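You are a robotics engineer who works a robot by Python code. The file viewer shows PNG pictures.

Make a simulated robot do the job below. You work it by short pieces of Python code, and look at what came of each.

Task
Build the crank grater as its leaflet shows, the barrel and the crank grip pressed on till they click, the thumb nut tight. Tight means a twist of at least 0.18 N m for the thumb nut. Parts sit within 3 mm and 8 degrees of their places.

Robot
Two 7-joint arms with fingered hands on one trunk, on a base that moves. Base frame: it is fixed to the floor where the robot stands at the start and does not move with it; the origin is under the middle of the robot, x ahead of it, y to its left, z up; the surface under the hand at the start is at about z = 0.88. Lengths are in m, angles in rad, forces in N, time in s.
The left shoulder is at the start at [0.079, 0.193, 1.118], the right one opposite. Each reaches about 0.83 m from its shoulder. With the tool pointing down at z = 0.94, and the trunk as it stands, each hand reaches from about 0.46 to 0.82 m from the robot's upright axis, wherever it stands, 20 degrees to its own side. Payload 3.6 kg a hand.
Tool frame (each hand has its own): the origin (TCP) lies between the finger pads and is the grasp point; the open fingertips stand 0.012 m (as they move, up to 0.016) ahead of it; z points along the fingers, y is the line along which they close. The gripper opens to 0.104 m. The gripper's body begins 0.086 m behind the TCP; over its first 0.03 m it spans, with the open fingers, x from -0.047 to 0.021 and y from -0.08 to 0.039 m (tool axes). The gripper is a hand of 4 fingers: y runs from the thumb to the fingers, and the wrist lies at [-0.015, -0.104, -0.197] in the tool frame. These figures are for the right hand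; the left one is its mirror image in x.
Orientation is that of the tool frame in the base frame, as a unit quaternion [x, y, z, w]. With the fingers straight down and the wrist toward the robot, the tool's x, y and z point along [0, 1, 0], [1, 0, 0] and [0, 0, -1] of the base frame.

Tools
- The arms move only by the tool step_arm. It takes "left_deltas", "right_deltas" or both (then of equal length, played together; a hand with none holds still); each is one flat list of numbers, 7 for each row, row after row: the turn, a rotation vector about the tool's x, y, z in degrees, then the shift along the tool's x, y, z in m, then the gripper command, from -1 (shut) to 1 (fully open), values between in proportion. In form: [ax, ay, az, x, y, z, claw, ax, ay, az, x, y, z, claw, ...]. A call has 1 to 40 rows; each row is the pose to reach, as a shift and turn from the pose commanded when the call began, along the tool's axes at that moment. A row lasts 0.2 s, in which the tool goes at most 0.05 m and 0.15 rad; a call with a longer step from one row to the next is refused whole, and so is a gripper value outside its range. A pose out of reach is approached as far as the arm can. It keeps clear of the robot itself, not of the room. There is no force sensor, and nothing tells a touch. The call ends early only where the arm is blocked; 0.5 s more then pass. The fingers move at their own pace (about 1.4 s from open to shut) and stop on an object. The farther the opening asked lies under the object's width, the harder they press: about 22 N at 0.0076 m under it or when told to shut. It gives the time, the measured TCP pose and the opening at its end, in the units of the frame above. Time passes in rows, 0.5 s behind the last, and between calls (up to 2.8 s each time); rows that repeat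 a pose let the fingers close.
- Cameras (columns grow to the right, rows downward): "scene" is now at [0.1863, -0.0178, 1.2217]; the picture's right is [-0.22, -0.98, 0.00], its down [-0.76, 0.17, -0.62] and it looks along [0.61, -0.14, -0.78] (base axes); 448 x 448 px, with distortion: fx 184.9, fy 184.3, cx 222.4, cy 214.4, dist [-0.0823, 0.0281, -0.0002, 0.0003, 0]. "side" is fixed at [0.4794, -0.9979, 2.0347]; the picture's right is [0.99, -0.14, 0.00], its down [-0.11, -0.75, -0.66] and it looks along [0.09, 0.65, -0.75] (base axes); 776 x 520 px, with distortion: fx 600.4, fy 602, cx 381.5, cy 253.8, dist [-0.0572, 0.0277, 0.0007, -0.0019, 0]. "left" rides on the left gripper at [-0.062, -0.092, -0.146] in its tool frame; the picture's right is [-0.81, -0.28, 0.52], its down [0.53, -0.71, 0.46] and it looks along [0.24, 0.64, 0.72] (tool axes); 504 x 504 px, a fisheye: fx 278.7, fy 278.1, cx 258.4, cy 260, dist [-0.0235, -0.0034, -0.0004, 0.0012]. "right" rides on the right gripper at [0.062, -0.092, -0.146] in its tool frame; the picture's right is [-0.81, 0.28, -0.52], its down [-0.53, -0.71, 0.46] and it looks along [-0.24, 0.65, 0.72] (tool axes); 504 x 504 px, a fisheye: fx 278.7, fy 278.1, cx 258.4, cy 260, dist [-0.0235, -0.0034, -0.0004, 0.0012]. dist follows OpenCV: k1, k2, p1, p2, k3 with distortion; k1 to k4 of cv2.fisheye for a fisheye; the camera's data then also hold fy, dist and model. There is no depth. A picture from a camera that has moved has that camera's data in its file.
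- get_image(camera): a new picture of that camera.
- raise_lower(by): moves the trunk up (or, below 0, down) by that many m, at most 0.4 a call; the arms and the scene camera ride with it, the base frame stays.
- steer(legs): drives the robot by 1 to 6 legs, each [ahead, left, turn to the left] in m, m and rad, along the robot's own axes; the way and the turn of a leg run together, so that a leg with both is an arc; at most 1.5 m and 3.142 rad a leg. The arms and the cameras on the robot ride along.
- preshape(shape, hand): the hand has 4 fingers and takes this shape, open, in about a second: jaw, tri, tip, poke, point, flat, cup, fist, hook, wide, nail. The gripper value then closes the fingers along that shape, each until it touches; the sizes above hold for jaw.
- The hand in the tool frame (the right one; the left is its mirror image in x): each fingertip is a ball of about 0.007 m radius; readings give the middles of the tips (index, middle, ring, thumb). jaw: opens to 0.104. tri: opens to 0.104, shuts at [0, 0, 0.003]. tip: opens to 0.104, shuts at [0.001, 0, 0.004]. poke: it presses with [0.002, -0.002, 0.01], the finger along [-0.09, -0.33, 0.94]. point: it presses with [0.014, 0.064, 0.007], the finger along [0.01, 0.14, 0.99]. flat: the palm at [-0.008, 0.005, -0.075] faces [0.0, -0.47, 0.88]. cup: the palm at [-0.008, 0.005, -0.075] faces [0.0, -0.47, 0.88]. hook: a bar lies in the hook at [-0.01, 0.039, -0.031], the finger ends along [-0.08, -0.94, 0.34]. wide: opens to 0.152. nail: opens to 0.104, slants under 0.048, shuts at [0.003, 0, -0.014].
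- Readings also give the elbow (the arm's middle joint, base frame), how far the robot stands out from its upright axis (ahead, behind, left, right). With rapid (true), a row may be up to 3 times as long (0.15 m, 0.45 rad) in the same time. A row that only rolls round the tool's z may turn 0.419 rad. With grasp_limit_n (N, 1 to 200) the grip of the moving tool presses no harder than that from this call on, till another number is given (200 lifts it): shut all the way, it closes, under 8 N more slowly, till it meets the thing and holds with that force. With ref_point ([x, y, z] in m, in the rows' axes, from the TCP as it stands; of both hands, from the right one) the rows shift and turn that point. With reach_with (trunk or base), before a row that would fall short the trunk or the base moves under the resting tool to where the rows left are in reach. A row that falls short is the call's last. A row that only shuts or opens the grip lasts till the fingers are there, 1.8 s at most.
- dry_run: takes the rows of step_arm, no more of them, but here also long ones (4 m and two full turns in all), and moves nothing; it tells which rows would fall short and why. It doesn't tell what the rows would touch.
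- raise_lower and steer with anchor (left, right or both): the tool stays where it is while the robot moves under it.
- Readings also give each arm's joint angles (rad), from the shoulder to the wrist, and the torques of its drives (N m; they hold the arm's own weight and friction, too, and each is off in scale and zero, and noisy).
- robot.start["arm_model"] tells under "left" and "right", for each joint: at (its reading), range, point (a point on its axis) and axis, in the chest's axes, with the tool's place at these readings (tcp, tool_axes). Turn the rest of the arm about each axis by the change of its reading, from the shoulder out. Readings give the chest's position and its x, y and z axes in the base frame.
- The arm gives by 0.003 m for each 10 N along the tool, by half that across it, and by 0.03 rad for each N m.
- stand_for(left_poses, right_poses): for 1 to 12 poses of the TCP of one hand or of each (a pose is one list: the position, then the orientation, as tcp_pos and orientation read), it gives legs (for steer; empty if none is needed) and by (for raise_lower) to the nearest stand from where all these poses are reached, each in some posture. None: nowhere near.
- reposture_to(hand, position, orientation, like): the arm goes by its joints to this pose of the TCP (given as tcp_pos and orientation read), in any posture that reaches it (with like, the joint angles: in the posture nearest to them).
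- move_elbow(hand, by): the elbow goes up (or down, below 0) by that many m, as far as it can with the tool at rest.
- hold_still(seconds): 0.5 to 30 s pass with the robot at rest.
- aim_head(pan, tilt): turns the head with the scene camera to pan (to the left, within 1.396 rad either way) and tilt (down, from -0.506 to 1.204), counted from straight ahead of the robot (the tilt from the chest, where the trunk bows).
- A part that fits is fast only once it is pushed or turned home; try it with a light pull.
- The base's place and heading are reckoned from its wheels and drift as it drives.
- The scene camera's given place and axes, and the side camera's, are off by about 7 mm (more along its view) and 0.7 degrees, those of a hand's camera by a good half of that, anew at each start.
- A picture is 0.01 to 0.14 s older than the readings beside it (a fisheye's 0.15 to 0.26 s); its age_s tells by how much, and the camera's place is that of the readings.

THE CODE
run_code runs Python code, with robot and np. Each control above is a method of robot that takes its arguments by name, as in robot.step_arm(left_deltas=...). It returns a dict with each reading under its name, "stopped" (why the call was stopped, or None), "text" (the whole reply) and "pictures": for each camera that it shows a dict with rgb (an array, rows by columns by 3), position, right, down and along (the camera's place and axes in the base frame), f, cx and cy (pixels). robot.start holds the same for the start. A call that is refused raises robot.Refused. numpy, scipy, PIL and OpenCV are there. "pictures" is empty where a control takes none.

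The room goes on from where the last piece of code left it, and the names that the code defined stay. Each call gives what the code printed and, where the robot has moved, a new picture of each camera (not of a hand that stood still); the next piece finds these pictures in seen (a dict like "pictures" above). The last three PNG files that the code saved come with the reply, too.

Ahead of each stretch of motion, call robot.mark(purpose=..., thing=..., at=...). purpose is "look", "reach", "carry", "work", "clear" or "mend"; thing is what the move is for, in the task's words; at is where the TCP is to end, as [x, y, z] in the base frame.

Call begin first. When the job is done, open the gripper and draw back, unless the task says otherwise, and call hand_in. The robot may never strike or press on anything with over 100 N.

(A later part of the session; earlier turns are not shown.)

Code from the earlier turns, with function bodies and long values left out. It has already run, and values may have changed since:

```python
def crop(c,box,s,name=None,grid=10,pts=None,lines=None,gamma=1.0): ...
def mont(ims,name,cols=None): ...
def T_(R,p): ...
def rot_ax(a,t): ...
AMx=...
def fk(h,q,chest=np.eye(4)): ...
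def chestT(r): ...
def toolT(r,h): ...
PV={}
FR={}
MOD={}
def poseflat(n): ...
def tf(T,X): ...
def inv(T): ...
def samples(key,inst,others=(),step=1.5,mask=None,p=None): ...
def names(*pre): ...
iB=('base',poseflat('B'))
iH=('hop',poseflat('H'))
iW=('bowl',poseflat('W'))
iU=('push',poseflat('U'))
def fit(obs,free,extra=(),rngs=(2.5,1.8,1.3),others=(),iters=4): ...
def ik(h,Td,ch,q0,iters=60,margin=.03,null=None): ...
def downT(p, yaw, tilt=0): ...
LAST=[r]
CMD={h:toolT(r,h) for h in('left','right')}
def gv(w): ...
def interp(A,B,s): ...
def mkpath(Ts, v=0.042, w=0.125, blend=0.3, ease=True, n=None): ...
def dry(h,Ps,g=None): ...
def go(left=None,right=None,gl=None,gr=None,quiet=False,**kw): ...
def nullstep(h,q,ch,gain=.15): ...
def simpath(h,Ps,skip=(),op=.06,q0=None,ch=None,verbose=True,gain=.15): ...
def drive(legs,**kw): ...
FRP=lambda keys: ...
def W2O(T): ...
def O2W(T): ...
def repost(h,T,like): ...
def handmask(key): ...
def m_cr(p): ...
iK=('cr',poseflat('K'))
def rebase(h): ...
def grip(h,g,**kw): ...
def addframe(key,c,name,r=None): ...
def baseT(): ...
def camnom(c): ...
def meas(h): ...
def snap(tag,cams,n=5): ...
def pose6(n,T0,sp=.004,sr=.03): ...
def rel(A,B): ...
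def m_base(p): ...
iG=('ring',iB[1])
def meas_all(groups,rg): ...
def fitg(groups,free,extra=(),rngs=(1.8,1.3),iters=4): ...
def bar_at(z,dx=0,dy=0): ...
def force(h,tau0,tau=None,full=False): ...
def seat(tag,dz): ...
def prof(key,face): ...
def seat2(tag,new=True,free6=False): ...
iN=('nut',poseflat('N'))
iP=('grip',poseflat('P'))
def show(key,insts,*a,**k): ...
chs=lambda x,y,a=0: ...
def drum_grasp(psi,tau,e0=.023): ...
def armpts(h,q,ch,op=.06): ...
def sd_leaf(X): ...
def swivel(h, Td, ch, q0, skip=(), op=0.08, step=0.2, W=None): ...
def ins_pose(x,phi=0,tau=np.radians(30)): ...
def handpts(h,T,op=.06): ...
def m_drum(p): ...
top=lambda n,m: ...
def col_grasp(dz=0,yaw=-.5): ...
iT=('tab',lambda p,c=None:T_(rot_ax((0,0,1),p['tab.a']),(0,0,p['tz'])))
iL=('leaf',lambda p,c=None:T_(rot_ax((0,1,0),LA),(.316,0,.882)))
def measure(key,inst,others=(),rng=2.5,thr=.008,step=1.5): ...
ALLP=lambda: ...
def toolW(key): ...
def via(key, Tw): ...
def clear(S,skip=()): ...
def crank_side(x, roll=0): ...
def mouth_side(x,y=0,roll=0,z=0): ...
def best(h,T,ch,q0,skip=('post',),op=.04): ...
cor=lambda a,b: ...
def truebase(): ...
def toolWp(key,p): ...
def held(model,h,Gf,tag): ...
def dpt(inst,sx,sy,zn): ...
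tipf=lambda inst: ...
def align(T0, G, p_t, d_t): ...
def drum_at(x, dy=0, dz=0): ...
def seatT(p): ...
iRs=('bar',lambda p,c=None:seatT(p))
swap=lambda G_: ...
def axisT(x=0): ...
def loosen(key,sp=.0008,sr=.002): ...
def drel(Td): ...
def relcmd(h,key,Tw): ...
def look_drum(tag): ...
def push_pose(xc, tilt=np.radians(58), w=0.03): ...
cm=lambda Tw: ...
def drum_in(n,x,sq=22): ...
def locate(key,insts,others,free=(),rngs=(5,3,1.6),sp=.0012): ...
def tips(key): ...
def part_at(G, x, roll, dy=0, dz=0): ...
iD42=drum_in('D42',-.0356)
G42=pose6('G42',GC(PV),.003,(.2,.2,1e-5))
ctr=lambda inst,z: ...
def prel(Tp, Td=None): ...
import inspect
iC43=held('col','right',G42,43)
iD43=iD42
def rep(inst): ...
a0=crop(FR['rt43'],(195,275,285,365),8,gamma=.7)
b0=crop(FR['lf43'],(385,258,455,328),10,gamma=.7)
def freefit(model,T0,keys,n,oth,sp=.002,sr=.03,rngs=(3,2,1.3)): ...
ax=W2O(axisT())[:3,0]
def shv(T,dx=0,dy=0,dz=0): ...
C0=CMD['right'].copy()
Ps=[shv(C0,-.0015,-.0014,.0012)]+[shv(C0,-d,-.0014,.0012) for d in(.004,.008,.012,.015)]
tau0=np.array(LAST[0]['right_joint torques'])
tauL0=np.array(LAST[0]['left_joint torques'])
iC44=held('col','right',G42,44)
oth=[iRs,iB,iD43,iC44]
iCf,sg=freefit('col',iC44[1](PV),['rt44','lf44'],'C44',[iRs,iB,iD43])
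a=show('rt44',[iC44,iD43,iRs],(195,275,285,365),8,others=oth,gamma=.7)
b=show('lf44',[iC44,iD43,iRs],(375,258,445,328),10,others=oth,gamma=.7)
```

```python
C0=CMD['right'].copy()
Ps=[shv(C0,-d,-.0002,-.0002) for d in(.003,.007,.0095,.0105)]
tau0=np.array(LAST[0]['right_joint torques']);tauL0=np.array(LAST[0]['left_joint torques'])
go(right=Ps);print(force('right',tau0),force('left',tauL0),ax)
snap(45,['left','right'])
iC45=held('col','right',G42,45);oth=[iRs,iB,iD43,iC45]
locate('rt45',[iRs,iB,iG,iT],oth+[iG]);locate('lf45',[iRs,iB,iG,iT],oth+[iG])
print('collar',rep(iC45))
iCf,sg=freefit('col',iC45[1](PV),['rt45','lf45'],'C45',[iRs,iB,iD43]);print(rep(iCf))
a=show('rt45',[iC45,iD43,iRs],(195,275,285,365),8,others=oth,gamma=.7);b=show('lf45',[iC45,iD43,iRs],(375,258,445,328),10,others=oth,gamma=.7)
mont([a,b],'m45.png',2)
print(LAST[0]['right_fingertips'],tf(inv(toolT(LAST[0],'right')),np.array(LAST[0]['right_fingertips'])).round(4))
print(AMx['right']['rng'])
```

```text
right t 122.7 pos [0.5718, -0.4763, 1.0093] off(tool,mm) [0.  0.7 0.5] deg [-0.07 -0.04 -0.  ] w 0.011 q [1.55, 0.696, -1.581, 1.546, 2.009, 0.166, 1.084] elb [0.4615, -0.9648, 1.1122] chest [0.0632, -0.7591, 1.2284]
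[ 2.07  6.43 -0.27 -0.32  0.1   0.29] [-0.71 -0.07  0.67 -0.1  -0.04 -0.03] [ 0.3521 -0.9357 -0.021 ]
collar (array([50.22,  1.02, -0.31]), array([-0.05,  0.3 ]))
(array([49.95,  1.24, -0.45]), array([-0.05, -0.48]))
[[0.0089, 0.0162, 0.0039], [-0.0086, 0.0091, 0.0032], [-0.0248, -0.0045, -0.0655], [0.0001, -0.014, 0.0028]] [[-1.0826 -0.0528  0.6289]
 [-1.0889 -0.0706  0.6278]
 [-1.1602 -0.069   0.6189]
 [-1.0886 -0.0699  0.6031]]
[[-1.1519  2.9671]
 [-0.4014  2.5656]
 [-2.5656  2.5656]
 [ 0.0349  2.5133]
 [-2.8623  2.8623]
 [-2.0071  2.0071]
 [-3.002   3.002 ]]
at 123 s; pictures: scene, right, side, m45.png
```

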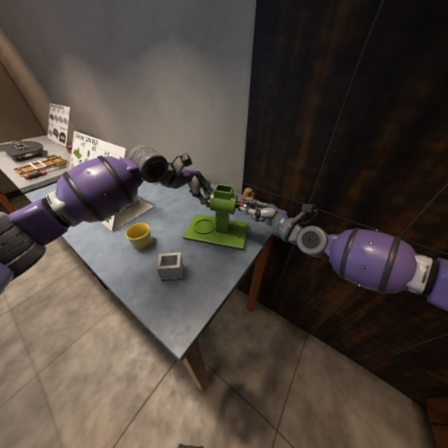

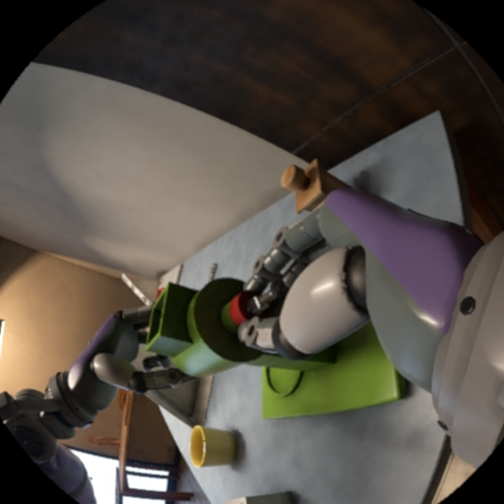

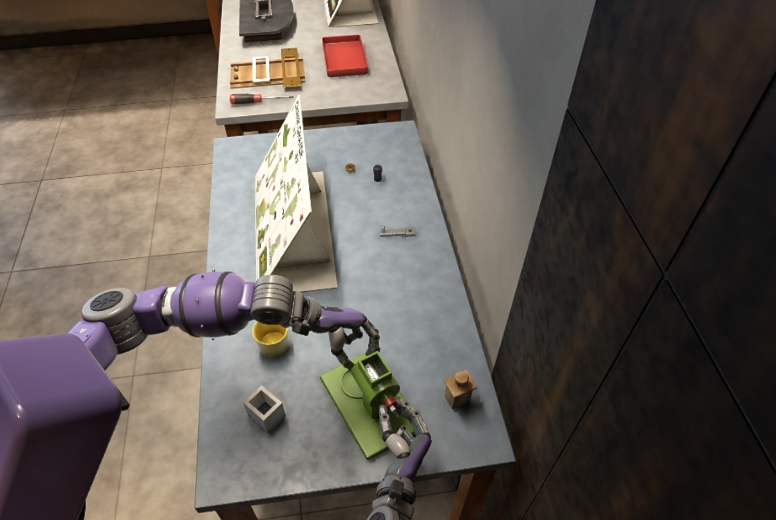

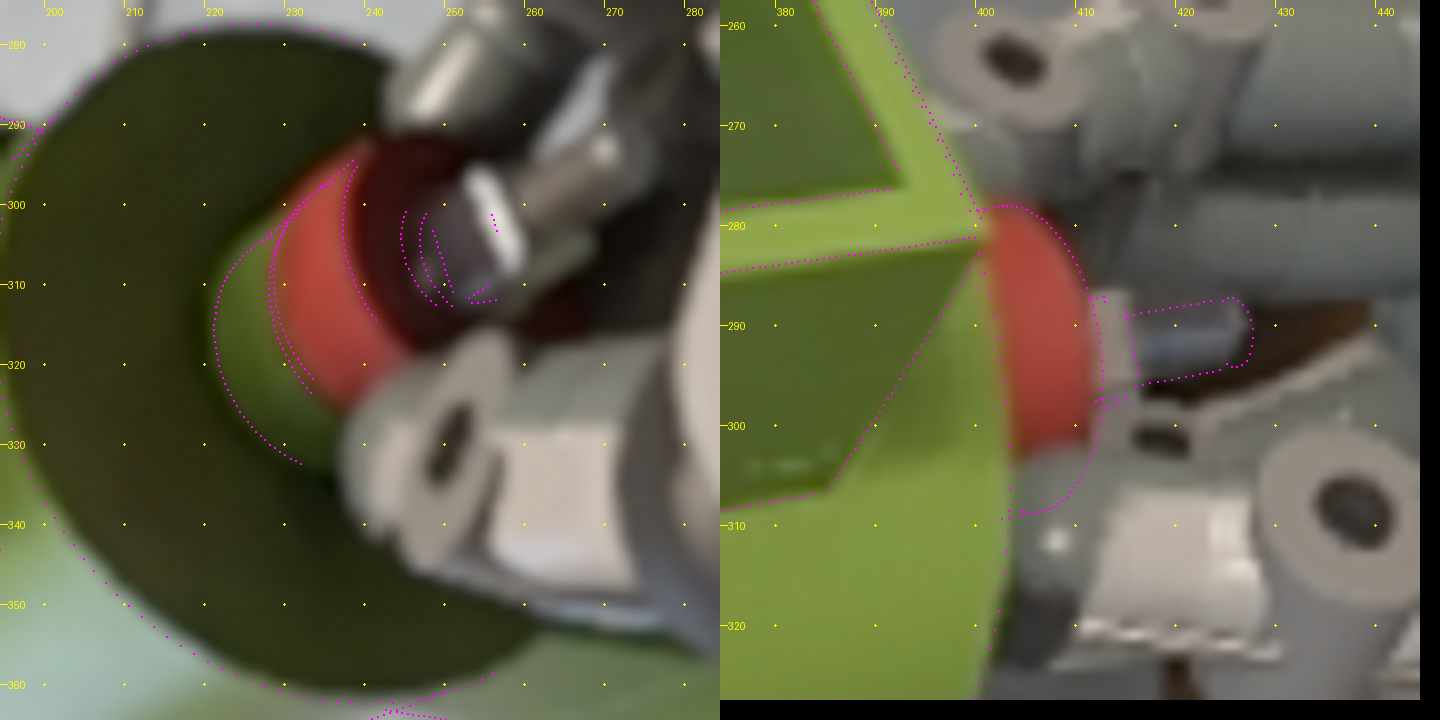

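```python
KT=iK[1](PV);print(KT.round(4));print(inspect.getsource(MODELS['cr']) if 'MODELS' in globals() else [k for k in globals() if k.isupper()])
rs=np.random.RandomState(0)
def postures(h,Td,ch,skip=(),n=30,op=.05,show_=True,minc=.01):
    out=[];R_=AMx[h]['rng']
    for i in range(n):
        q0=R_[:,0]+(R_[:,1]-R_[:,0])*rs.uniform(.15,.85,7);q,e=ik(h,Td,ch,q0,iters=50,margin=.08)
        if e<1e-4:
            S=armpts(h,q,ch,op);c=clear(S[:9],skip);c2=clear(S[9:],tuple(skip)+('table',));mc=min(min(v[0] for v in c.values()),min(v[0] for v in c2.values()))
            lim=np.minimum(q-R_[:,0],R_[:,1]-q).min();out.append((min(mc,.06),lim,q,fk(h,q,ch)[1][3]))
    out.sort(key=lambda o:-(o[0]*10+min(o[1],.4)));return out
pk=KT[:3,3]+KT[:3,0]*.01+[0,0,.012]
for name,yaw in(('wrist -y',np.pi/2-.06),('wrist +y',-np.pi/2-.06)):
    print(name)
    for st in[(.14,-.1,0),(.14,.1,0),(.14,.166,0),(.14,.166,-.4),(.14,-.15,.4),(.14,0,.4),(.14,.166,.4),(.14,-.15,.8),(.05,-.25,.5)]:
        o=postures('right',downT(pk,yaw),chs(*st),n=14)
        print('  ',st,len(o),[(round(a,3),round(b,2),q.round(2).tolist(),e.round(2).tolist()) for a,b,q,e in o[:1]])
```

```text
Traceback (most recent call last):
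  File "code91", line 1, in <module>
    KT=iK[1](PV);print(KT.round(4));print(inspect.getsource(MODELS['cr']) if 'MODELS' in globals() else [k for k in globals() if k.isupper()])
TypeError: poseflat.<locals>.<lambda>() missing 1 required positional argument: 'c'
at 123 s; pictures: none, as the robot has not moved
```

```python
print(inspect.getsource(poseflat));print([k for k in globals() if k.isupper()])
KT=iK[1](PV,FR['sd42']);print(KT.round(4))
rs=np.random.RandomState(0)
def postures(h,Td,ch,skip=(),n=30,op=.05,show_=True,minc=.01):
    out=[];R_=AMx[h]['rng']
    for i in range(n):
        q0=R_[:,0]+(R_[:,1]-R_[:,0])*rs.uniform(.15,.85,7);q,e=ik(h,Td,ch,q0,iters=50,margin=.08)
        if e<1e-4:
            S=armpts(h,q,ch,op);c=clear(S[:9],skip);c2=clear(S[9:],tuple(skip)+('table',));mc=min(min(v[0] for v in c.values()),min(v[0] for v in c2.values()))
            lim=np.minimum(q-R_[:,0],R_[:,1]-q).min();out.append((min(mc,.06),lim,q,fk(h,q,ch)[1][3]))
    out.sort(key=lambda o:-(o[0]*10+min(o[1],.4)));return out
pk=KT[:3,3]+KT[:3,0]*.01+[0,0,.012]
for name,yaw in(('wrist -y',np.pi/2-.06),('wrist +y',-np.pi/2-.06)):
    print(name)
    for st in[(.14,-.1,0),(.14,.1,0),(.14,.166,0),(.14,.166,-.4),(.14,-.15,.4),(.14,0,.4),(.14,.166,.4),(.14,-.15,.8),(.05,-.25,.5)]:
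        o=postures('right',downT(pk,yaw),chs(*st),n=14)
        print('  ',st,len(o),[(round(a,3),round(b,2),q.round(2).tolist(),e.round(2).tolist()) for a,b,q,e in o[:1]])
```

```text
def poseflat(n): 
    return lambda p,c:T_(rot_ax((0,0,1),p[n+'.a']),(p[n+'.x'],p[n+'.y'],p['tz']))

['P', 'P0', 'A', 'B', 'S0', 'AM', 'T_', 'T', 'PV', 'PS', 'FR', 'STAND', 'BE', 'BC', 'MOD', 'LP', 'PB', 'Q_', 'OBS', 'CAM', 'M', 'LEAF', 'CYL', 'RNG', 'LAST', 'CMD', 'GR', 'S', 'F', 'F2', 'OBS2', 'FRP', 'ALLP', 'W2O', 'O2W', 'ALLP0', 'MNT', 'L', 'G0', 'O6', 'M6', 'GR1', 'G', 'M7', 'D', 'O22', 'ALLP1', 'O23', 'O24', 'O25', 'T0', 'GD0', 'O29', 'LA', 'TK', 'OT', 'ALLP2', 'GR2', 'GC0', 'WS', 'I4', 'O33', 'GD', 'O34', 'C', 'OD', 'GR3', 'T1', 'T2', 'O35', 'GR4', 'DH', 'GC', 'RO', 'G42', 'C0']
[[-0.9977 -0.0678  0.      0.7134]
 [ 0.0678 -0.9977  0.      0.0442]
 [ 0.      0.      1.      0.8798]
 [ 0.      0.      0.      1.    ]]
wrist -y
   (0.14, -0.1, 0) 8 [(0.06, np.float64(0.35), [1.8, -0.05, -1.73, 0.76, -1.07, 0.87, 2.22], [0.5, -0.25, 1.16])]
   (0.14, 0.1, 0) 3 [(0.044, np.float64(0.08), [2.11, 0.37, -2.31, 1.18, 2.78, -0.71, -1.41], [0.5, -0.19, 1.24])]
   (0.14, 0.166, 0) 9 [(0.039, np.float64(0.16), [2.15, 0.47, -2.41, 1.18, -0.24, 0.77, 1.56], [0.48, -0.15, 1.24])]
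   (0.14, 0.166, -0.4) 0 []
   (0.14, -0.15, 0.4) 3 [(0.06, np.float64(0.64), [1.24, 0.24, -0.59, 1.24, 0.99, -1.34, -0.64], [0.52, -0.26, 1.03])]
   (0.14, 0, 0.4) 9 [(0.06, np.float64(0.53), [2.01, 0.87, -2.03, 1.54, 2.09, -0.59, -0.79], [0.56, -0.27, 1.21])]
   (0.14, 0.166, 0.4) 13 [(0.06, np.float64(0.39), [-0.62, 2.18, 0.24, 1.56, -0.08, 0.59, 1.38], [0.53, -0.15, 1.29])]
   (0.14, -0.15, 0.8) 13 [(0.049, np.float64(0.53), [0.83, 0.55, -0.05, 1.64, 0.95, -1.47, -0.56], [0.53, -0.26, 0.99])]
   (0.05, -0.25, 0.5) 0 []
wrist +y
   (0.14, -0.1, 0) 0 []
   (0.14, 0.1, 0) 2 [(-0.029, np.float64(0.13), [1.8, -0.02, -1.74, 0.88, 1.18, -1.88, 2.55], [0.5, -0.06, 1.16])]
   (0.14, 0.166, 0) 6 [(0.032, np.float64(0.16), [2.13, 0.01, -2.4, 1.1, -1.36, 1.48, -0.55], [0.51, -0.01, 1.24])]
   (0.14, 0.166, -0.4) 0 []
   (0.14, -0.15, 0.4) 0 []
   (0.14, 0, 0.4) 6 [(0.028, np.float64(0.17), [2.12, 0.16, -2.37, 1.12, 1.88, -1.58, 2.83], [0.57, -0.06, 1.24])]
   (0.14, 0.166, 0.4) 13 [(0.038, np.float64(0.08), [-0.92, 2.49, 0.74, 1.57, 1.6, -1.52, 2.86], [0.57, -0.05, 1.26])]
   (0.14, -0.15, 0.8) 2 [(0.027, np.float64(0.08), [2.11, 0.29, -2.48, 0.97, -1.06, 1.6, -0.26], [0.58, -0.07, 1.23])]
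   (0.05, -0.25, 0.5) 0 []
at 123 s; pictures: none, as the robot has not moved
```

```python
print({k:v for k,v in LAST[0].items() if k not in('pictures','text')})
print(LAST[0]['text'][-900:])
for s in range(8):
    try: print(s,[round(PV[f's{s}.{a}'],4) for a in 'xya'])
    except Exception as e: print(s,e)
import collections
seenst=collections.OrderedDict()
for k,c in FR.items():
    if c.get('read') and 'chest position' in c['read']:
        seenst.setdefault(c.get('stand'),(k,c['read']['chest position'],[v for kk,v in c['read'].items() if kk.startswith('base')]))
for k,v in seenst.items(): print(k,v)
```

```text
{'stopped': None, 'time': 122.7, 'left_tcp_pos': [0.5314, -0.3746, 1.0192], 'left_orientation': [0.477, 0.837, -0.134, 0.232], 'left_grip_width': 0.0311, 'left_shape': 'tri', 'left_fingertips': [[-0.0087, 0.0225, 0.0028], [0.0091, 0.0216, 0.003], [0.0252, -0.0073, -0.0549], [0.0, -0.0228, 0.003]], 'left_joint angles': [1.578, 0.745, -1.091, 1.539, 1.154, -0.948, 0.946], 'left_joint torques': [15.79, 0.52, 7.53, 3.8, 0.71, 1.11, 0.15], 'left_elbow': [0.0992, -0.3, 1.1378], 'right_tcp_pos': [0.5718, -0.4763, 1.0093], 'right_orientation': [-0.489, -0.502, -0.323, 0.637], 'right_grip_width': 0.011, 'right_shape': 'tri', 'right_fingertips': [[0.0089, 0.0162, 0.0039], [-0.0086, 0.0091, 0.0032], [-0.0248, -0.0045, -0.0655], [0.0001, -0.014, 0.0028]], 'right_joint angles': [1.55, 0.696, -1.581, 1.546, 2.009, 0.166, 1.084], 'right_joint torques': [16.22, 0.32, 5.39, 2.47, -0.4, 0.39, -0.14], 'right_elbow': [0.4615, -0.9648, 1.1122], 'trunk travel left (down, up)': [-0.45, 0.086], 'robot x, y, heading': [0.0307, -0.7706, 0.499], 'stands out': [0.693, 0.26, 0.462, 0.437], 'chest position': [0.0632, -0.7591, 1.2284], 'chest axes': [[0.8069, 0.4391, -0.3951], [-0.478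, 0.8783, -0.0001], [0.347, 0.189, 0.9186]], 'head pan, tilt': [0.12, 0.681], "right joints allow a turn about the tool's z of": [1.92, 0.0], 'stopped in row 6 (right hand)': 'the arm was blocked; the commanded pose is now the measured one', 'stopped in leg 1': "the robot was blocked (the scanner: something stands in the base's way); the commanded pose is now the measured one", "left joints allow a turn about the tool's z of": [1.571, -1.745]}
.948, 0.946]
left_joint torques: [15.79, 0.52, 7.53, 3.8, 0.71, 1.11, 0.15]
left_elbow: [0.0992, -0.3, 1.1378]
right_tcp_pos: [0.5718, -0.4763, 1.0093]
right_orientation: [-0.489, -0.502, -0.323, 0.637]
right_grip_width: 0.011
right_shape: tri
right_fingertips: [[0.0089, 0.0162, 0.0039], [-0.0086, 0.0091, 0.0032], [-0.0248, -0.0045, -0.0655], [0.0001, -0.014, 0.0028]]
right_joint angles: [1.55, 0.696, -1.581, 1.546, 2.009, 0.166, 1.084]
right_joint torques: [16.22, 0.32, 5.39, 2.47, -0.4, 0.39, -0.14]
right_elbow: [0.4615, -0.9648, 1.1122]
right joints allow a turn about the tool's z of: [1.92, 0.0]
trunk travel left (down, up): [-0.45, 0.086]
robot x, y, heading: [0.0307, -0.7706, 0.499]
stands out: [0.693, 0.26, 0.462, 0.437]
chest position: [0.0632, -0.7591, 1.2284]
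chest axes: [[0.8069, 0.4391, -0.3951], [-0.478, 0.8783, -0.0001], [0.347, 0.189, 0.9186]]
head pan, tilt: [0.12, 0.681]
0 's0.x'
1 [np.float64(0.0017), np.float64(-0.0022), np.float64(0.0006)]
2 [np.float64(0.0045), np.float64(0.0059), np.float64(0.0058)]
3 [np.float64(0.0042), np.float64(0.0066), np.float64(0.005)]
4 [np.float64(0.0068), np.float64(0.0049), np.float64(0.0053)]
5 [np.float64(0.0042), np.float64(0.0152), np.float64(0.0106)]
6 [np.float64(-0.0042), np.float64(-0.0149), np.float64(0.0103)]
7 [np.float64(0.0012), np.float64(-0.0195), np.float64(0.0063)]
0 ('sc0', [0.0623, -0.0007, 1.1276], [])
1 ('sc3', [0.0982, -0.1037, 1.2256], [])
2 ('rt22', [0.0894, 0.2327, 1.2283], [])
3 ('rt23', [0.0917, 0.2312, 1.2282], [])
4 ('rt24', [0.1767, 0.1659, 1.2291], [])
5 ('rt29', [-0.0275, 0.7639, 1.2281], [])
6 ('rt33', [-0.0576, -0.6641, 1.2284], [])
7 ('rt34', [0.063, -0.7582, 1.2297], [])
at 123 s; pictures: none, as the robot has not moved
```

```python
def baseO():
    x,y,a=LAST[0]['robot x, y, heading'];return T_(rot_ax((0,0,1),a),(x,y,0))
def standW(x,y,a): return T_(rot_ax((0,0,1),a),(x,y,0))
def legsto(pts):
    cur=np.array(truebase());L=[]
    for p in pts:
        p=np.array(p,float);d=rot_ax((0,0,1),-cur[2])[:2,:2]@(p[:2]-cur[:2]);th=p[2]-cur[2]
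        if abs(th)>1e-3: V=np.array([[np.sin(th),-(1-np.cos(th))],[1-np.cos(th),np.sin(th)]])/th;d=np.linalg.solve(V,d)
        L.append([round(float(d[0]),4),round(float(d[1]),4),round(float(th),4) if abs(th)>1e-3 else 0.]);cur=p
    return L
def simdrive(pts,qs,op=.05,skip=()):
    ch=inv(baseO())@chestT(LAST[0]);cur=np.array(truebase());worst={};lg=9
    for p in pts:
        for s in np.linspace(0,1,8):
            b=cur+(np.array(p)-cur)*s;lg=min([lg]+[np.hypot(b[0]-.215,b[1]-y) for y in(-.52,-.56,.46,.5,.65,.7)])
            for h,q in qs.items():
                for k,v in clear(armpts(h,q,standW(*b)@ch,op),skip).items():
                    if (h,k) not in worst or v[0]<worst[h,k][0]: worst[h,k]=(v[0],v[1],b.round(2).tolist())
        cur=np.array(p,float)
    print('legs',round(lg,3),{k:v for k,v in worst.items() if v[0]<.07})
DS=(.07,-.17,.6)
preW=downT(KT[:3,3]+KT[:3,0]*.015+[0,0,.27],np.pi/2-.068)
Rrel=inv(standW(*DS))@preW;print(Rrel[:3,3])
C=CMD['right'].copy();Rtr=baseO()@Rrel
PR=mkpath([C,shv(C,.055),shv(interp(C,Rtr,.35),.07,0,.03),Rtr],v=.045,w=.135,blend=.4)
qr=simpath('right',PR,skip=('post',),gain=0);simpath('right',PR,skip=('post',),gain=.15)
CL=CMD['left'].copy();Ltr=CL.copy();Ltr[:3,3]=tf(baseO(),np.array([[.53,.13,1.25]]))[0]
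PL=mkpath([CL,shv(CL,-.03,0,.012),shv(CL,-.05,-.02,.10),Ltr],v=.045,blend=.4)
ql=simpath('left',PL,skip=('post',),gain=0)
way=[(-.085,-.65,.504),(-.085,-.43,.504),DS]
simdrive(way,{'left':ql,'right':qr});print(legsto(way))
ch=standW(*DS)@inv(baseO())@chestT(LAST[0])
dn=[W2O(downT(KT[:3,3]+KT[:3,0]*.015+[0,0,z],np.pi/2-.068)) for z in np.linspace(.27,.012,12)]
simpath('right',dn,q0=qr,ch=W2O(ch),gain=0);simpath('right',dn,q0=qr,ch=W2O(ch),gain=.15)
dry('right',PR);dry('left',PL)
```

```text
[ 0.6402 -0.1772  1.1498]
right 18 rows; err 0.0 lim (0.58, 6, 17) {} end q [ 1.98  0.56 -1.06  1.    1.59 -1.42 -0.47] elbow [ 0.484 -0.913  1.236]
right 18 rows; err 0.0 lim (0.48, 6, 17) {} end q [ 1.89  0.5  -0.82  1.    1.4  -1.53 -0.48] elbow [ 0.484 -0.898  1.215]
left 9 rows; err 0.0 lim (0.57, 6, 8) {} end q [ 1.98  0.89 -0.92  1.8   1.45 -1.43  1.11] elbow [ 0.068 -0.279  1.238]
legs 0.287 {('right', 'post'): (0.068, 10, [-0.08, -0.65, 0.5])}
[[-0.0368, 0.1841, -0.0013], [0.1062, 0.1926, 0.0], [0.2684, 0.1402, 0.096]]
right 12 rows; err 0.0 lim (0.58, 6, 0) {'table': (-0.0, 10, 11)} end q [ 1.53  0.56 -1.11  0.99  1.53 -1.   -0.67] elbow [ 0.516 -0.259  1.112]
right 12 rows; err 0.0 lim (0.57, 6, 0) {'table': (-0.0, 10, 11)} end q [ 1.42  0.5  -0.83  0.99  1.32 -1.12 -0.69] elbow [ 0.504 -0.249  1.086]
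dry: every row is in reach
dry: every row is in reach
at 123 s; pictures: scene, side
```

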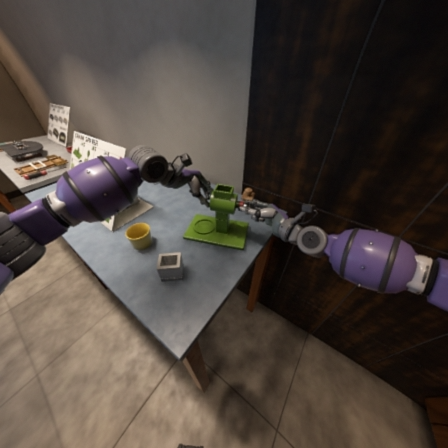

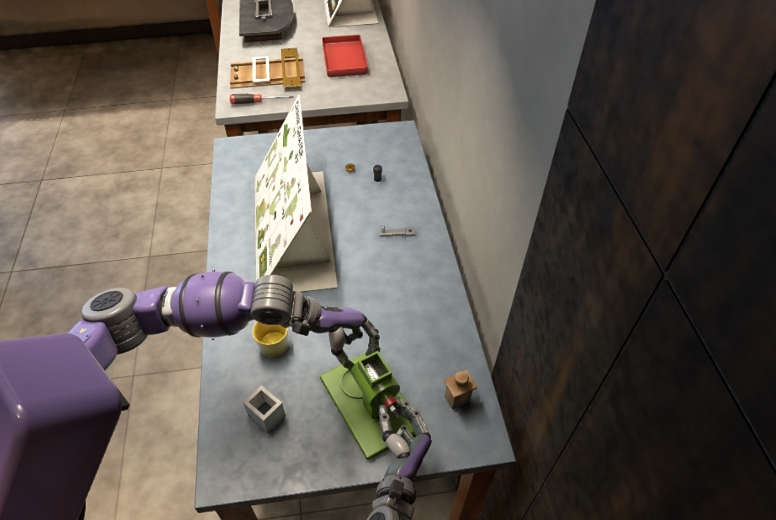

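```python
robot.mark(purpose='clear',thing='red collar',at=[float(v) for v in Rtr[:3,3]])
grip('right',gv(.044),quiet=True)
C=CMD['right'].copy()
PR=mkpath([C,shv(C,.065),shv(interp(C,Rtr,.35),.07,0,.03),Rtr],v=.045,w=.135,blend=.3)
PL=mkpath([CL,shv(CL,-.035,0,.012),shv(CL,-.05,-.02,.10),Ltr],v=.03,blend=.4,n=len(PR)-3)
go(left=[CL]*3+PL,right=PR)
snap(46,['scene','side','left','right'])
mont([crop(FR['sc46'],(195,170,275,250),8),crop(FR['sd46'],(340,345,430,435),7)],'m46.png')
```

```text
left t 128.4 pos [0.4338, -0.4019, 1.2493] off(tool,mm) [1.1 0.4 0.2] deg [-0.06 -0.24 -0.1 ] w 0.0309 q [1.96, 0.88, -0.906, 1.796, 1.44, -1.44, 1.112] elb [0.0703, -0.2743, 1.2345] chest [0.0628, -0.7583, 1.23]
right t 128.4 pos [0.6779, -0.6209, 1.1506] off(tool,mm) [-0.5 -1.  -0.8] deg [ 0.1  -0.12 -0.04] w 0.0431 q [1.965, 0.557, -1.033, 1.011, 1.566, -1.436, -0.476] elb [0.4826, -0.9133, 1.2339] chest [0.0628, -0.7583, 1.23]
at 128 s; pictures: scene, right, left, side, m46.png
```

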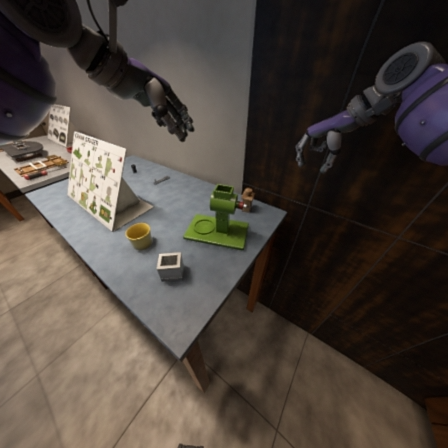

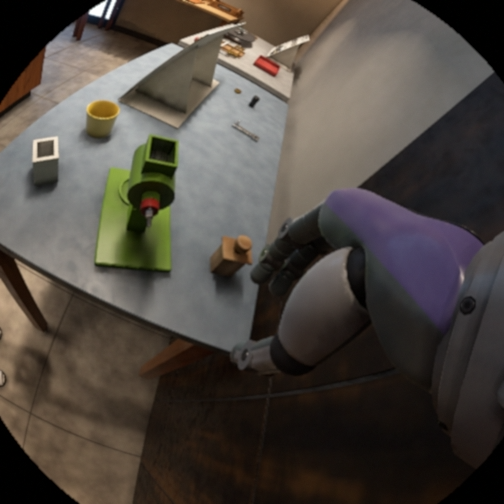

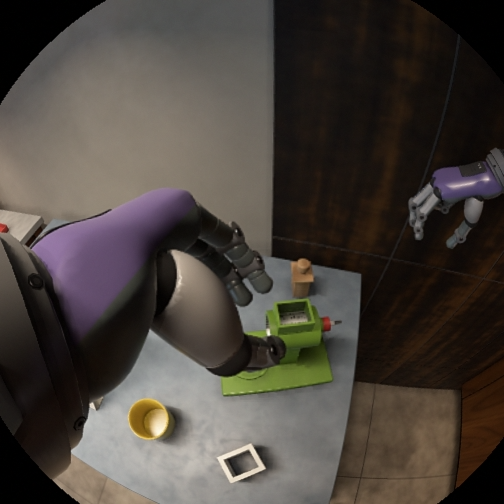

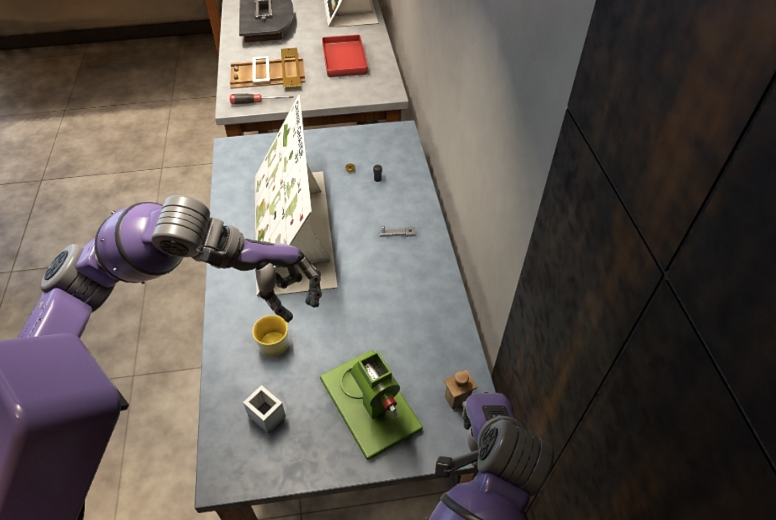

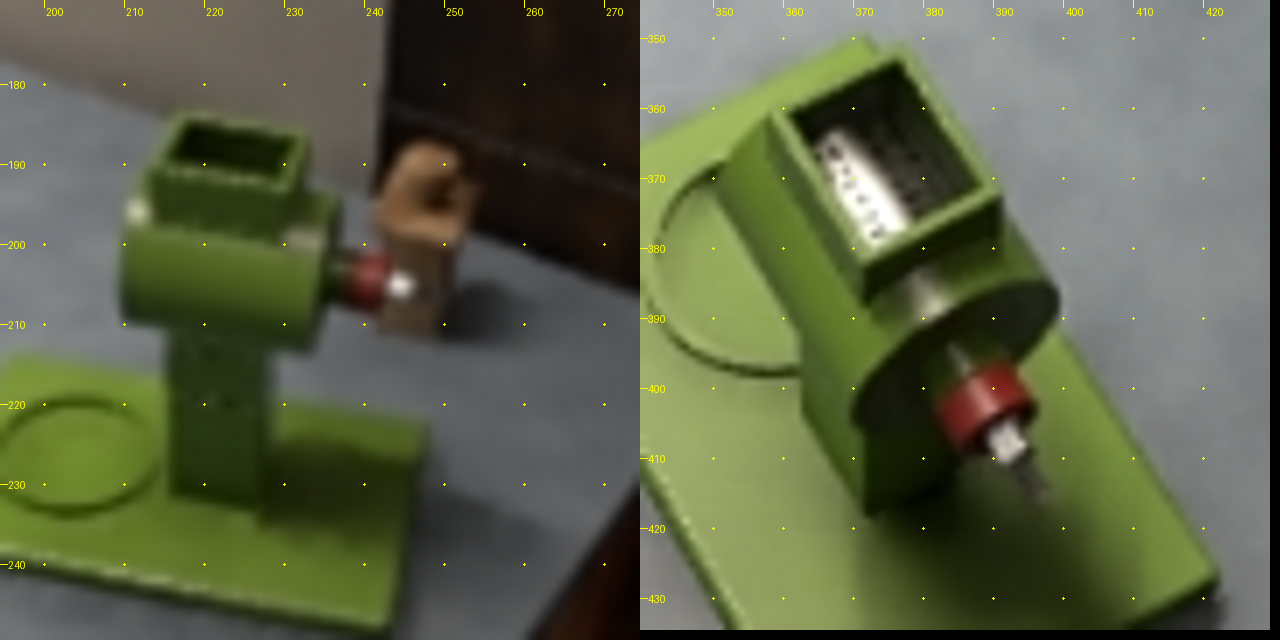

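```python
robot.mark(purpose='reach',thing='crank',at=[float(v) for v in W2O(downT(KT[:3,3]+KT[:3,0]*.015+[0,0,.012],0))[:3,3]])
way=[(-.09,-.65,.504),(-.09,-.42,.504),DS];L_=legsto(way);print(L_)
drive(L_)
snap(47,['scene','side','right'])
print(truebase())
```

```text
[[-0.0411, 0.1864, -0.0013], [0.1111, 0.2014, 0.0], [0.2674, 0.129, 0.096]]
t 134.7 stopped None base [0.0678, -0.1624, 0.59] chest [0.0993, -0.1392, 1.2284]
  left [0.4383, 0.2505, 1.2478] [0.437, 0.858, -0.125, 0.238] w 0.0309 q [1.96, 0.881, -0.904, 1.798, 1.44, -1.44, 1.11] elb [0.0628, 0.3395, 1.2347]
  right [0.6996, 0.0548, 1.1505] [0.039, 0.999, -0.001, 0.001] w 0.0431 q [1.965, 0.557, -1.033, 1.011, 1.567, -1.436, -0.475] elb [0.5342, -0.256, 1.231]
(np.float64(0.06945127725121925), np.float64(-0.1849839037122083), np.float64(0.5963444838410745))
at 135 s; pictures: scene, right, left, side
```

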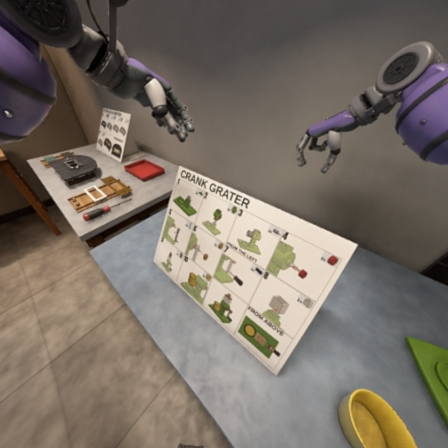

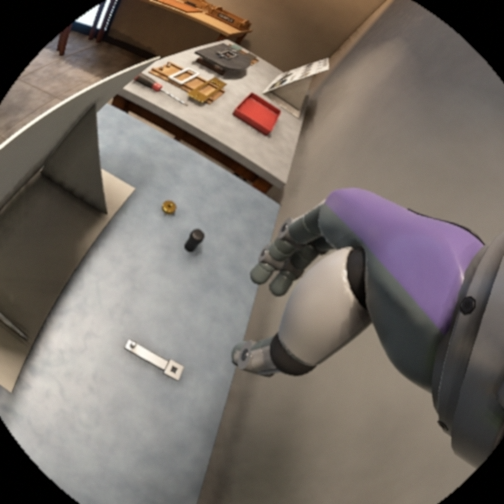

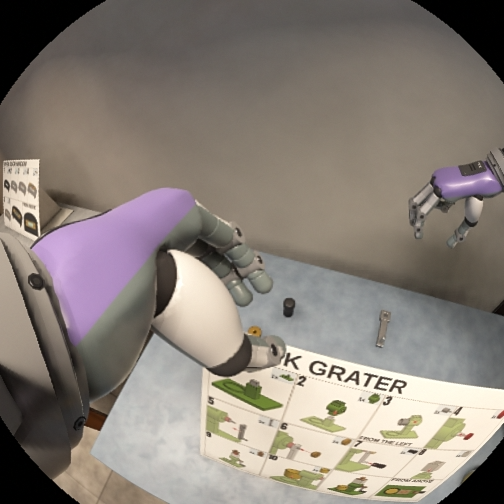

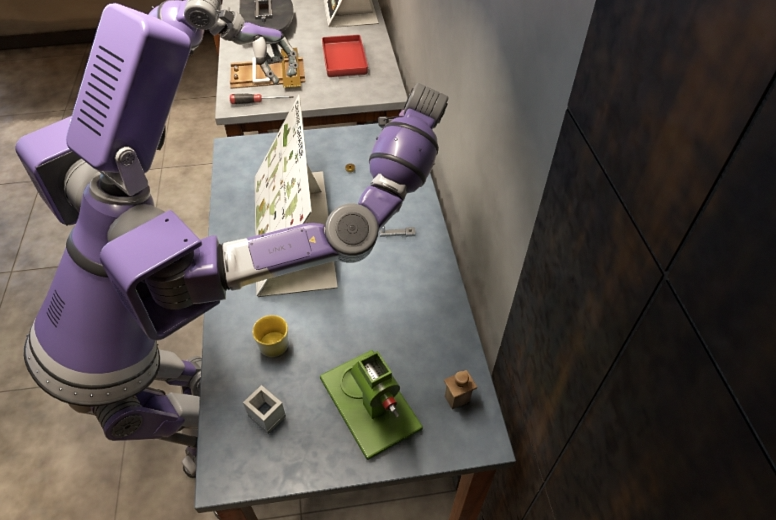

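```python
snap(47,['left'],n=7)
ALL=[iB,iG,iRs,iK,iN,iP,iH,iU,iW,iT,iL]
sg,M=fit([('rt47',iK),('rt47',iN),('rt47',iP),('rt47',iT),('sc47',iL),('sc47',iT),('sc47',iW),('sc47',iB),('lf47',iK),('lf47',iP),('lf47',iT),('lf47',iL)],names('s8'),rngs=(8,5,3,1.5),others=ALL)
print([round(PV[n],4) for n in names('s8')],truebase())
a=show('rt47',[iK,iN,iP],(110,190,220,390),4,others=ALL);b=show('lf47',[iK,iN,iP],(240,280,400,360),5,others=ALL)
mont([a,b],'m47.png')
crop(FR['lf47'],(195,340,504,504),4.5,'l47.png',grid=0);crop(FR['sc47'],(150,160,360,380),6,'s47.png',grid=0)
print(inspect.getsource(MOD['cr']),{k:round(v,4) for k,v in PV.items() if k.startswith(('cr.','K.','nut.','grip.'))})
```

```text
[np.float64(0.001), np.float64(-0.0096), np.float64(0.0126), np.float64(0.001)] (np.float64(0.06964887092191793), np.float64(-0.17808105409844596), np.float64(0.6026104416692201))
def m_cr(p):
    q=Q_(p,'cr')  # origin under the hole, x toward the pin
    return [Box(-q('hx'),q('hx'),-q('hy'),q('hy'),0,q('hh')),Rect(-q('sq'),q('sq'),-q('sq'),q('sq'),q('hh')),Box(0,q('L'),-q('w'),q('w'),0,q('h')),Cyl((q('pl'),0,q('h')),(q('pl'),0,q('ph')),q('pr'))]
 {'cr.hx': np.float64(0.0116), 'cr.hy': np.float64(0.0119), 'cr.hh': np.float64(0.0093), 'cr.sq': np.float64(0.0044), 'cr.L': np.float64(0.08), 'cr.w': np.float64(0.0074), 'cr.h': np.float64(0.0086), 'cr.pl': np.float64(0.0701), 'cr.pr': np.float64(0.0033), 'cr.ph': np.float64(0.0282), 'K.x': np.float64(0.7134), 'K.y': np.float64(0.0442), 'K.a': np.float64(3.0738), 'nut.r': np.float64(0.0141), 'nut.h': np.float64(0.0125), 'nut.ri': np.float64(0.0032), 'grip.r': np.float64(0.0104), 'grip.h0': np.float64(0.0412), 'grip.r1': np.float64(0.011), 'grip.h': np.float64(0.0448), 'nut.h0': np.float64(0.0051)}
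at 135 s; pictures: m47.png, l47.png, s47.png
```

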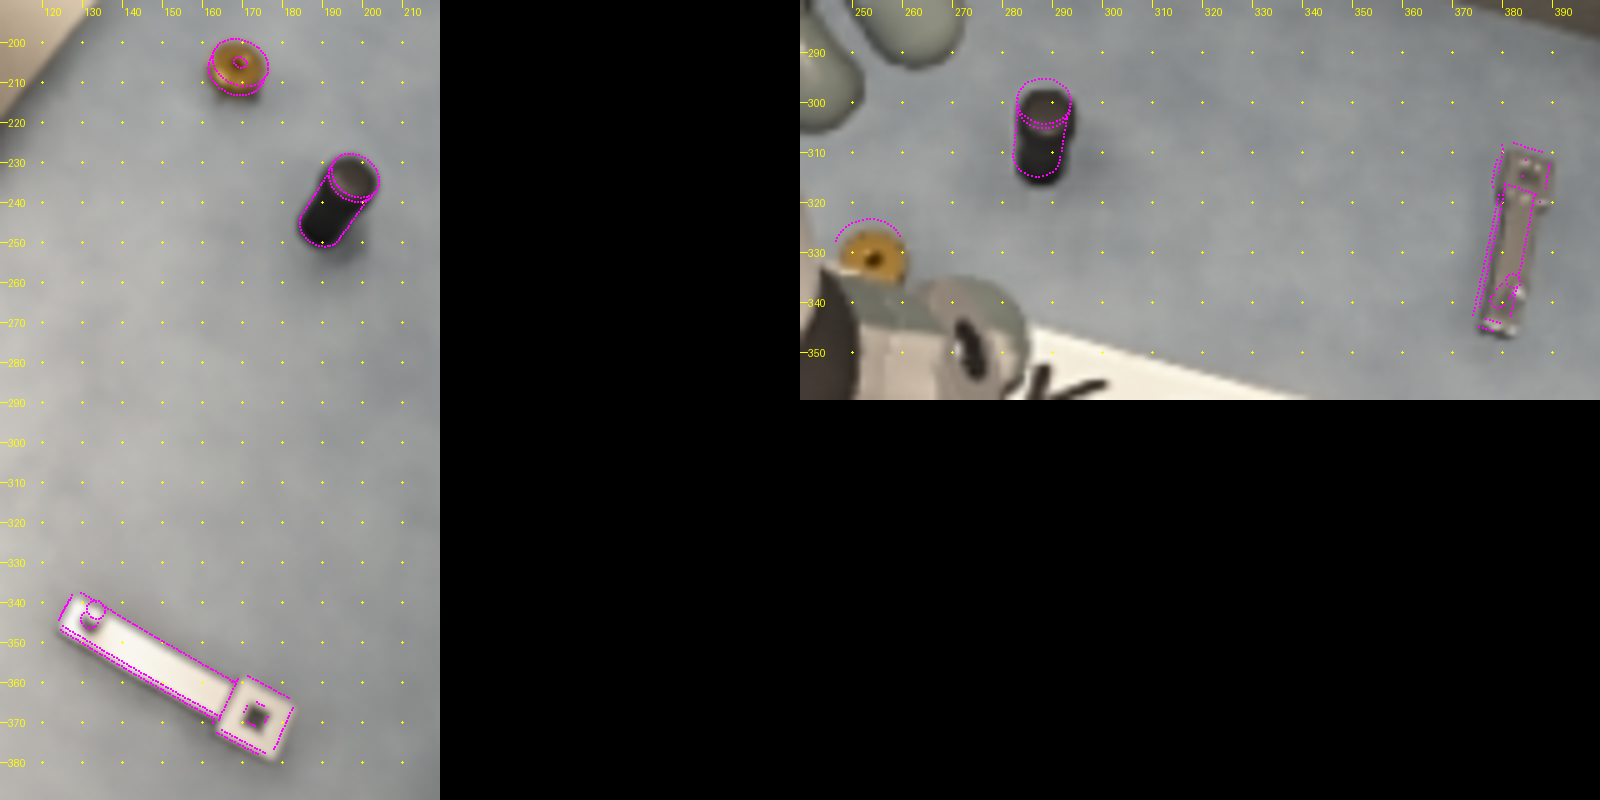

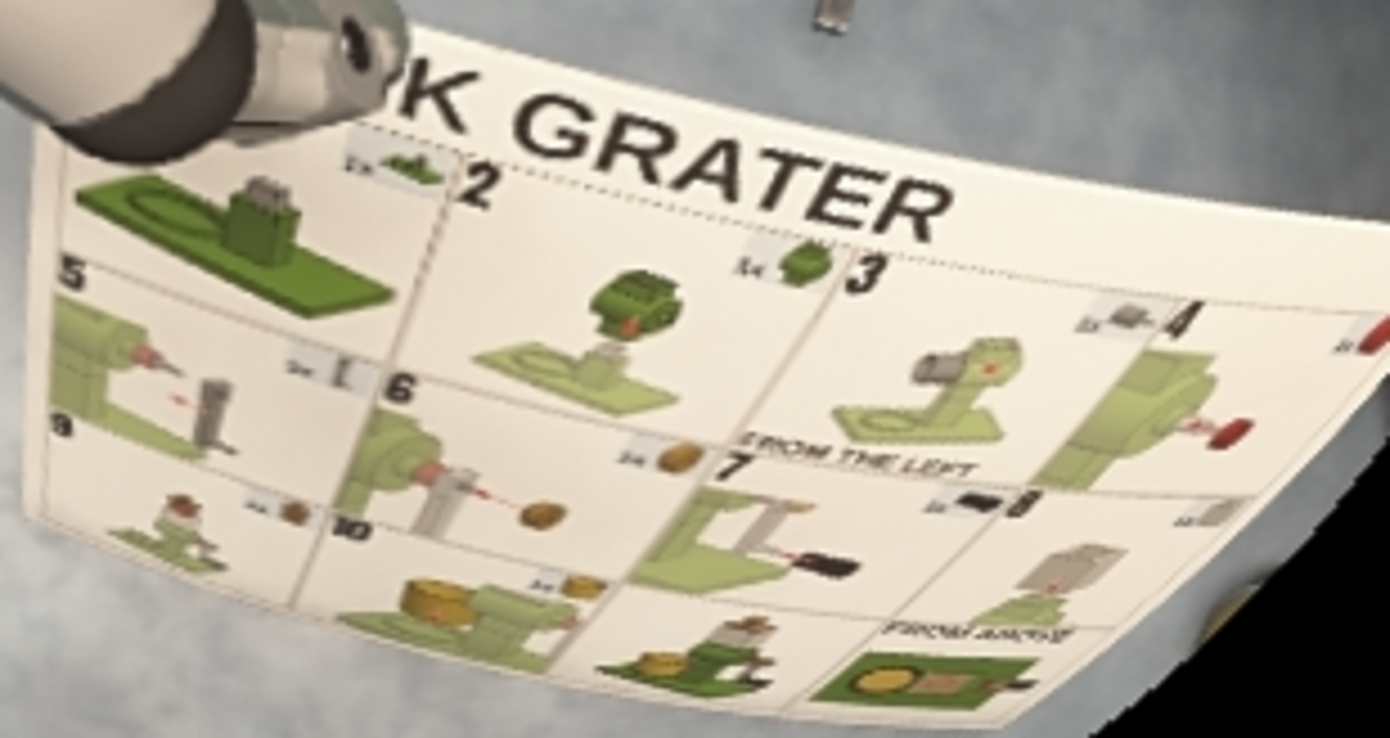

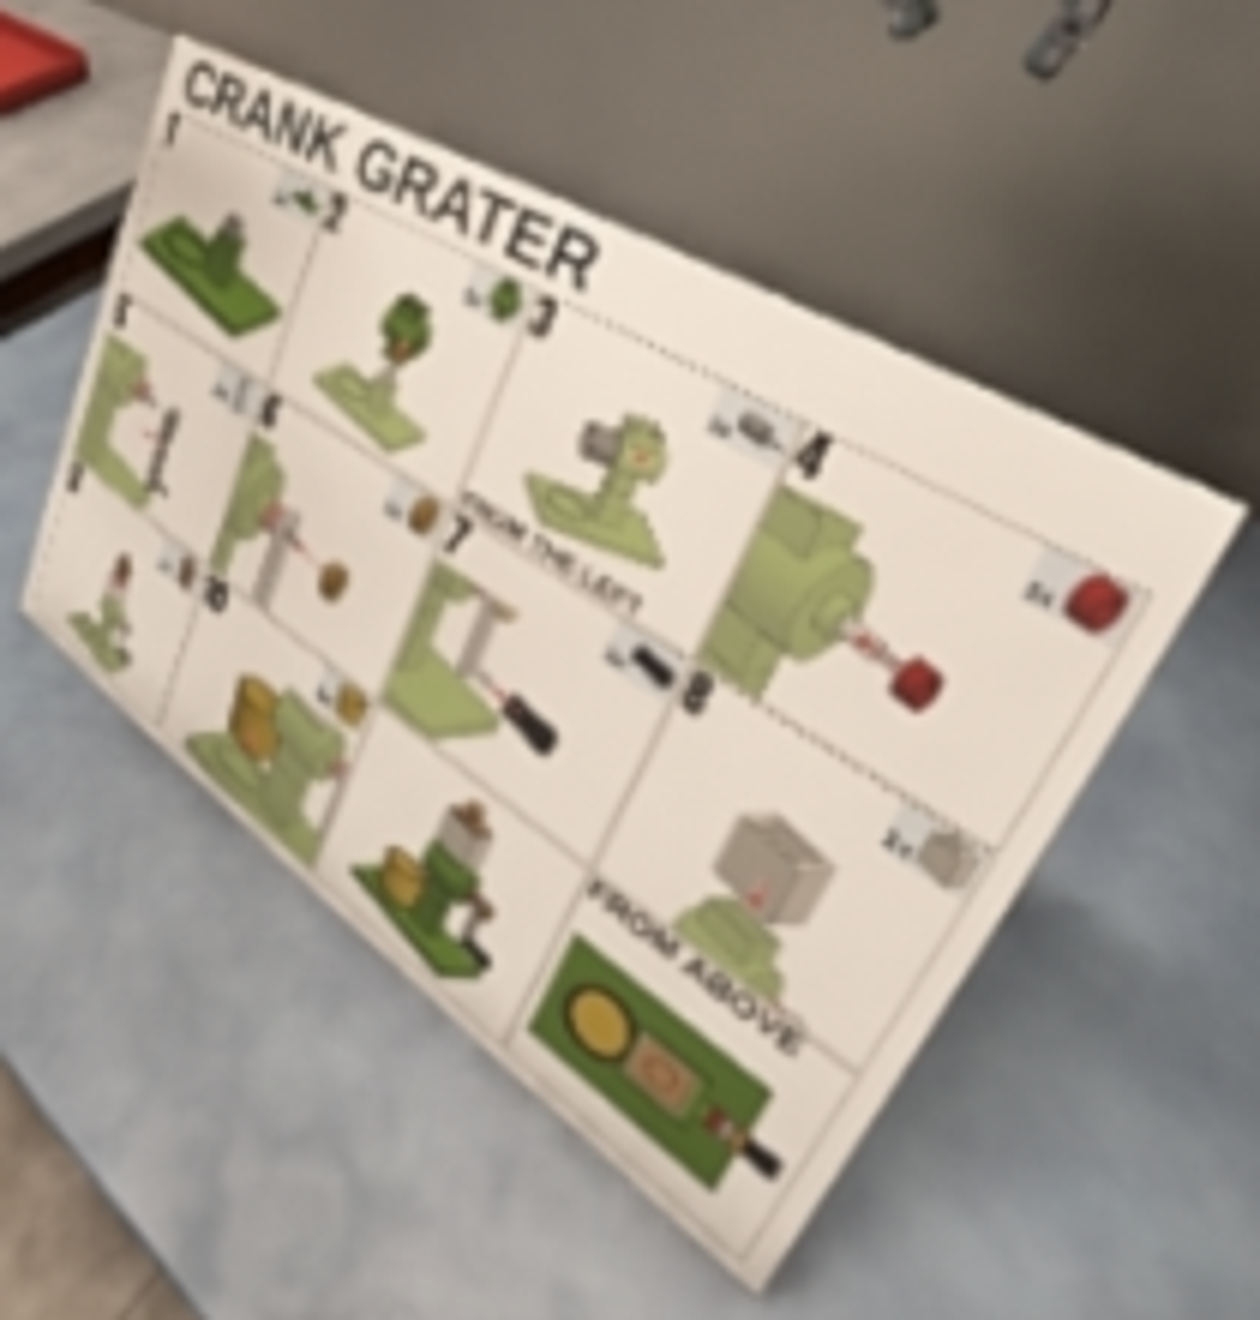

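```python
locate('rt47',[iK,iN,iP,iT],ALL)
KT=iK[1](PV,None);ka=PV['K.a']
def kgrasp(z,d=.031): 
    K_=iK[1](PV,None);return downT(K_[:3,3]+K_[:3,0]*d+[0,0,z],PV['K.a']-np.pi/2)
Tg=via('rt47',kgrasp(.045));print(Tg[:3,3],CMD['right'][:3,3])
PR=mkpath([CMD['right'],Tg],v=.042)
simpath('right',PR,gain=0);simpath('right',PR,gain=.15)
go(right=PR,gr=gv(.036))
snap(48,['right','left','side'],n=7)
locate('rt48',[iK,iN,iP,iT],ALL)
a=show('rt48',[iK],None,900,others=ALL,pad=15);U=samples('rt48',iK,ALL)[2];bx=(U[:,0].min()-15,U[:,1].min()-15,U[:,0].max()+15,U[:,1].max()+15)
mont([a,crop(FR['rt48'],bx,900/max(bx[2]-bx[0],bx[3]-bx[1]))],'m48.png',1)
```

```text
[0.6839 0.0524 0.924 ] [0.6996 0.0548 1.1505]
right 8 rows; err 0.0 lim (0.59, 6, 0) {'table': (0.033, 10, 7), 'post': (0.048, 3, 7)} end q [ 1.54  0.62 -1.09  1.16  1.48 -1.05 -0.55] elbow [ 0.518 -0.285  1.12 ]
right 8 rows; err 0.0 lim (0.58, 6, 0) {'table': (0.033, 10, 7), 'post': (0.049, 3, 6)} end q [ 1.45  0.57 -0.89  1.16  1.35 -1.14 -0.56] elbow [ 0.51  -0.278  1.098]
right t 136.8 pos [0.6826, 0.0505, 0.9239] off(tool,mm) [ 1.1 -2.   0.1] deg [-0.07 -0.07 -0.14] w 0.0365 q [1.522, 0.63, -1.063, 1.171, 1.466, -1.058, -0.545] elb [0.5174, -0.2894, 1.1177] chest [0.0991, -0.1394, 1.2287]
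at 137 s; pictures: scene, right, side, m48.png
```

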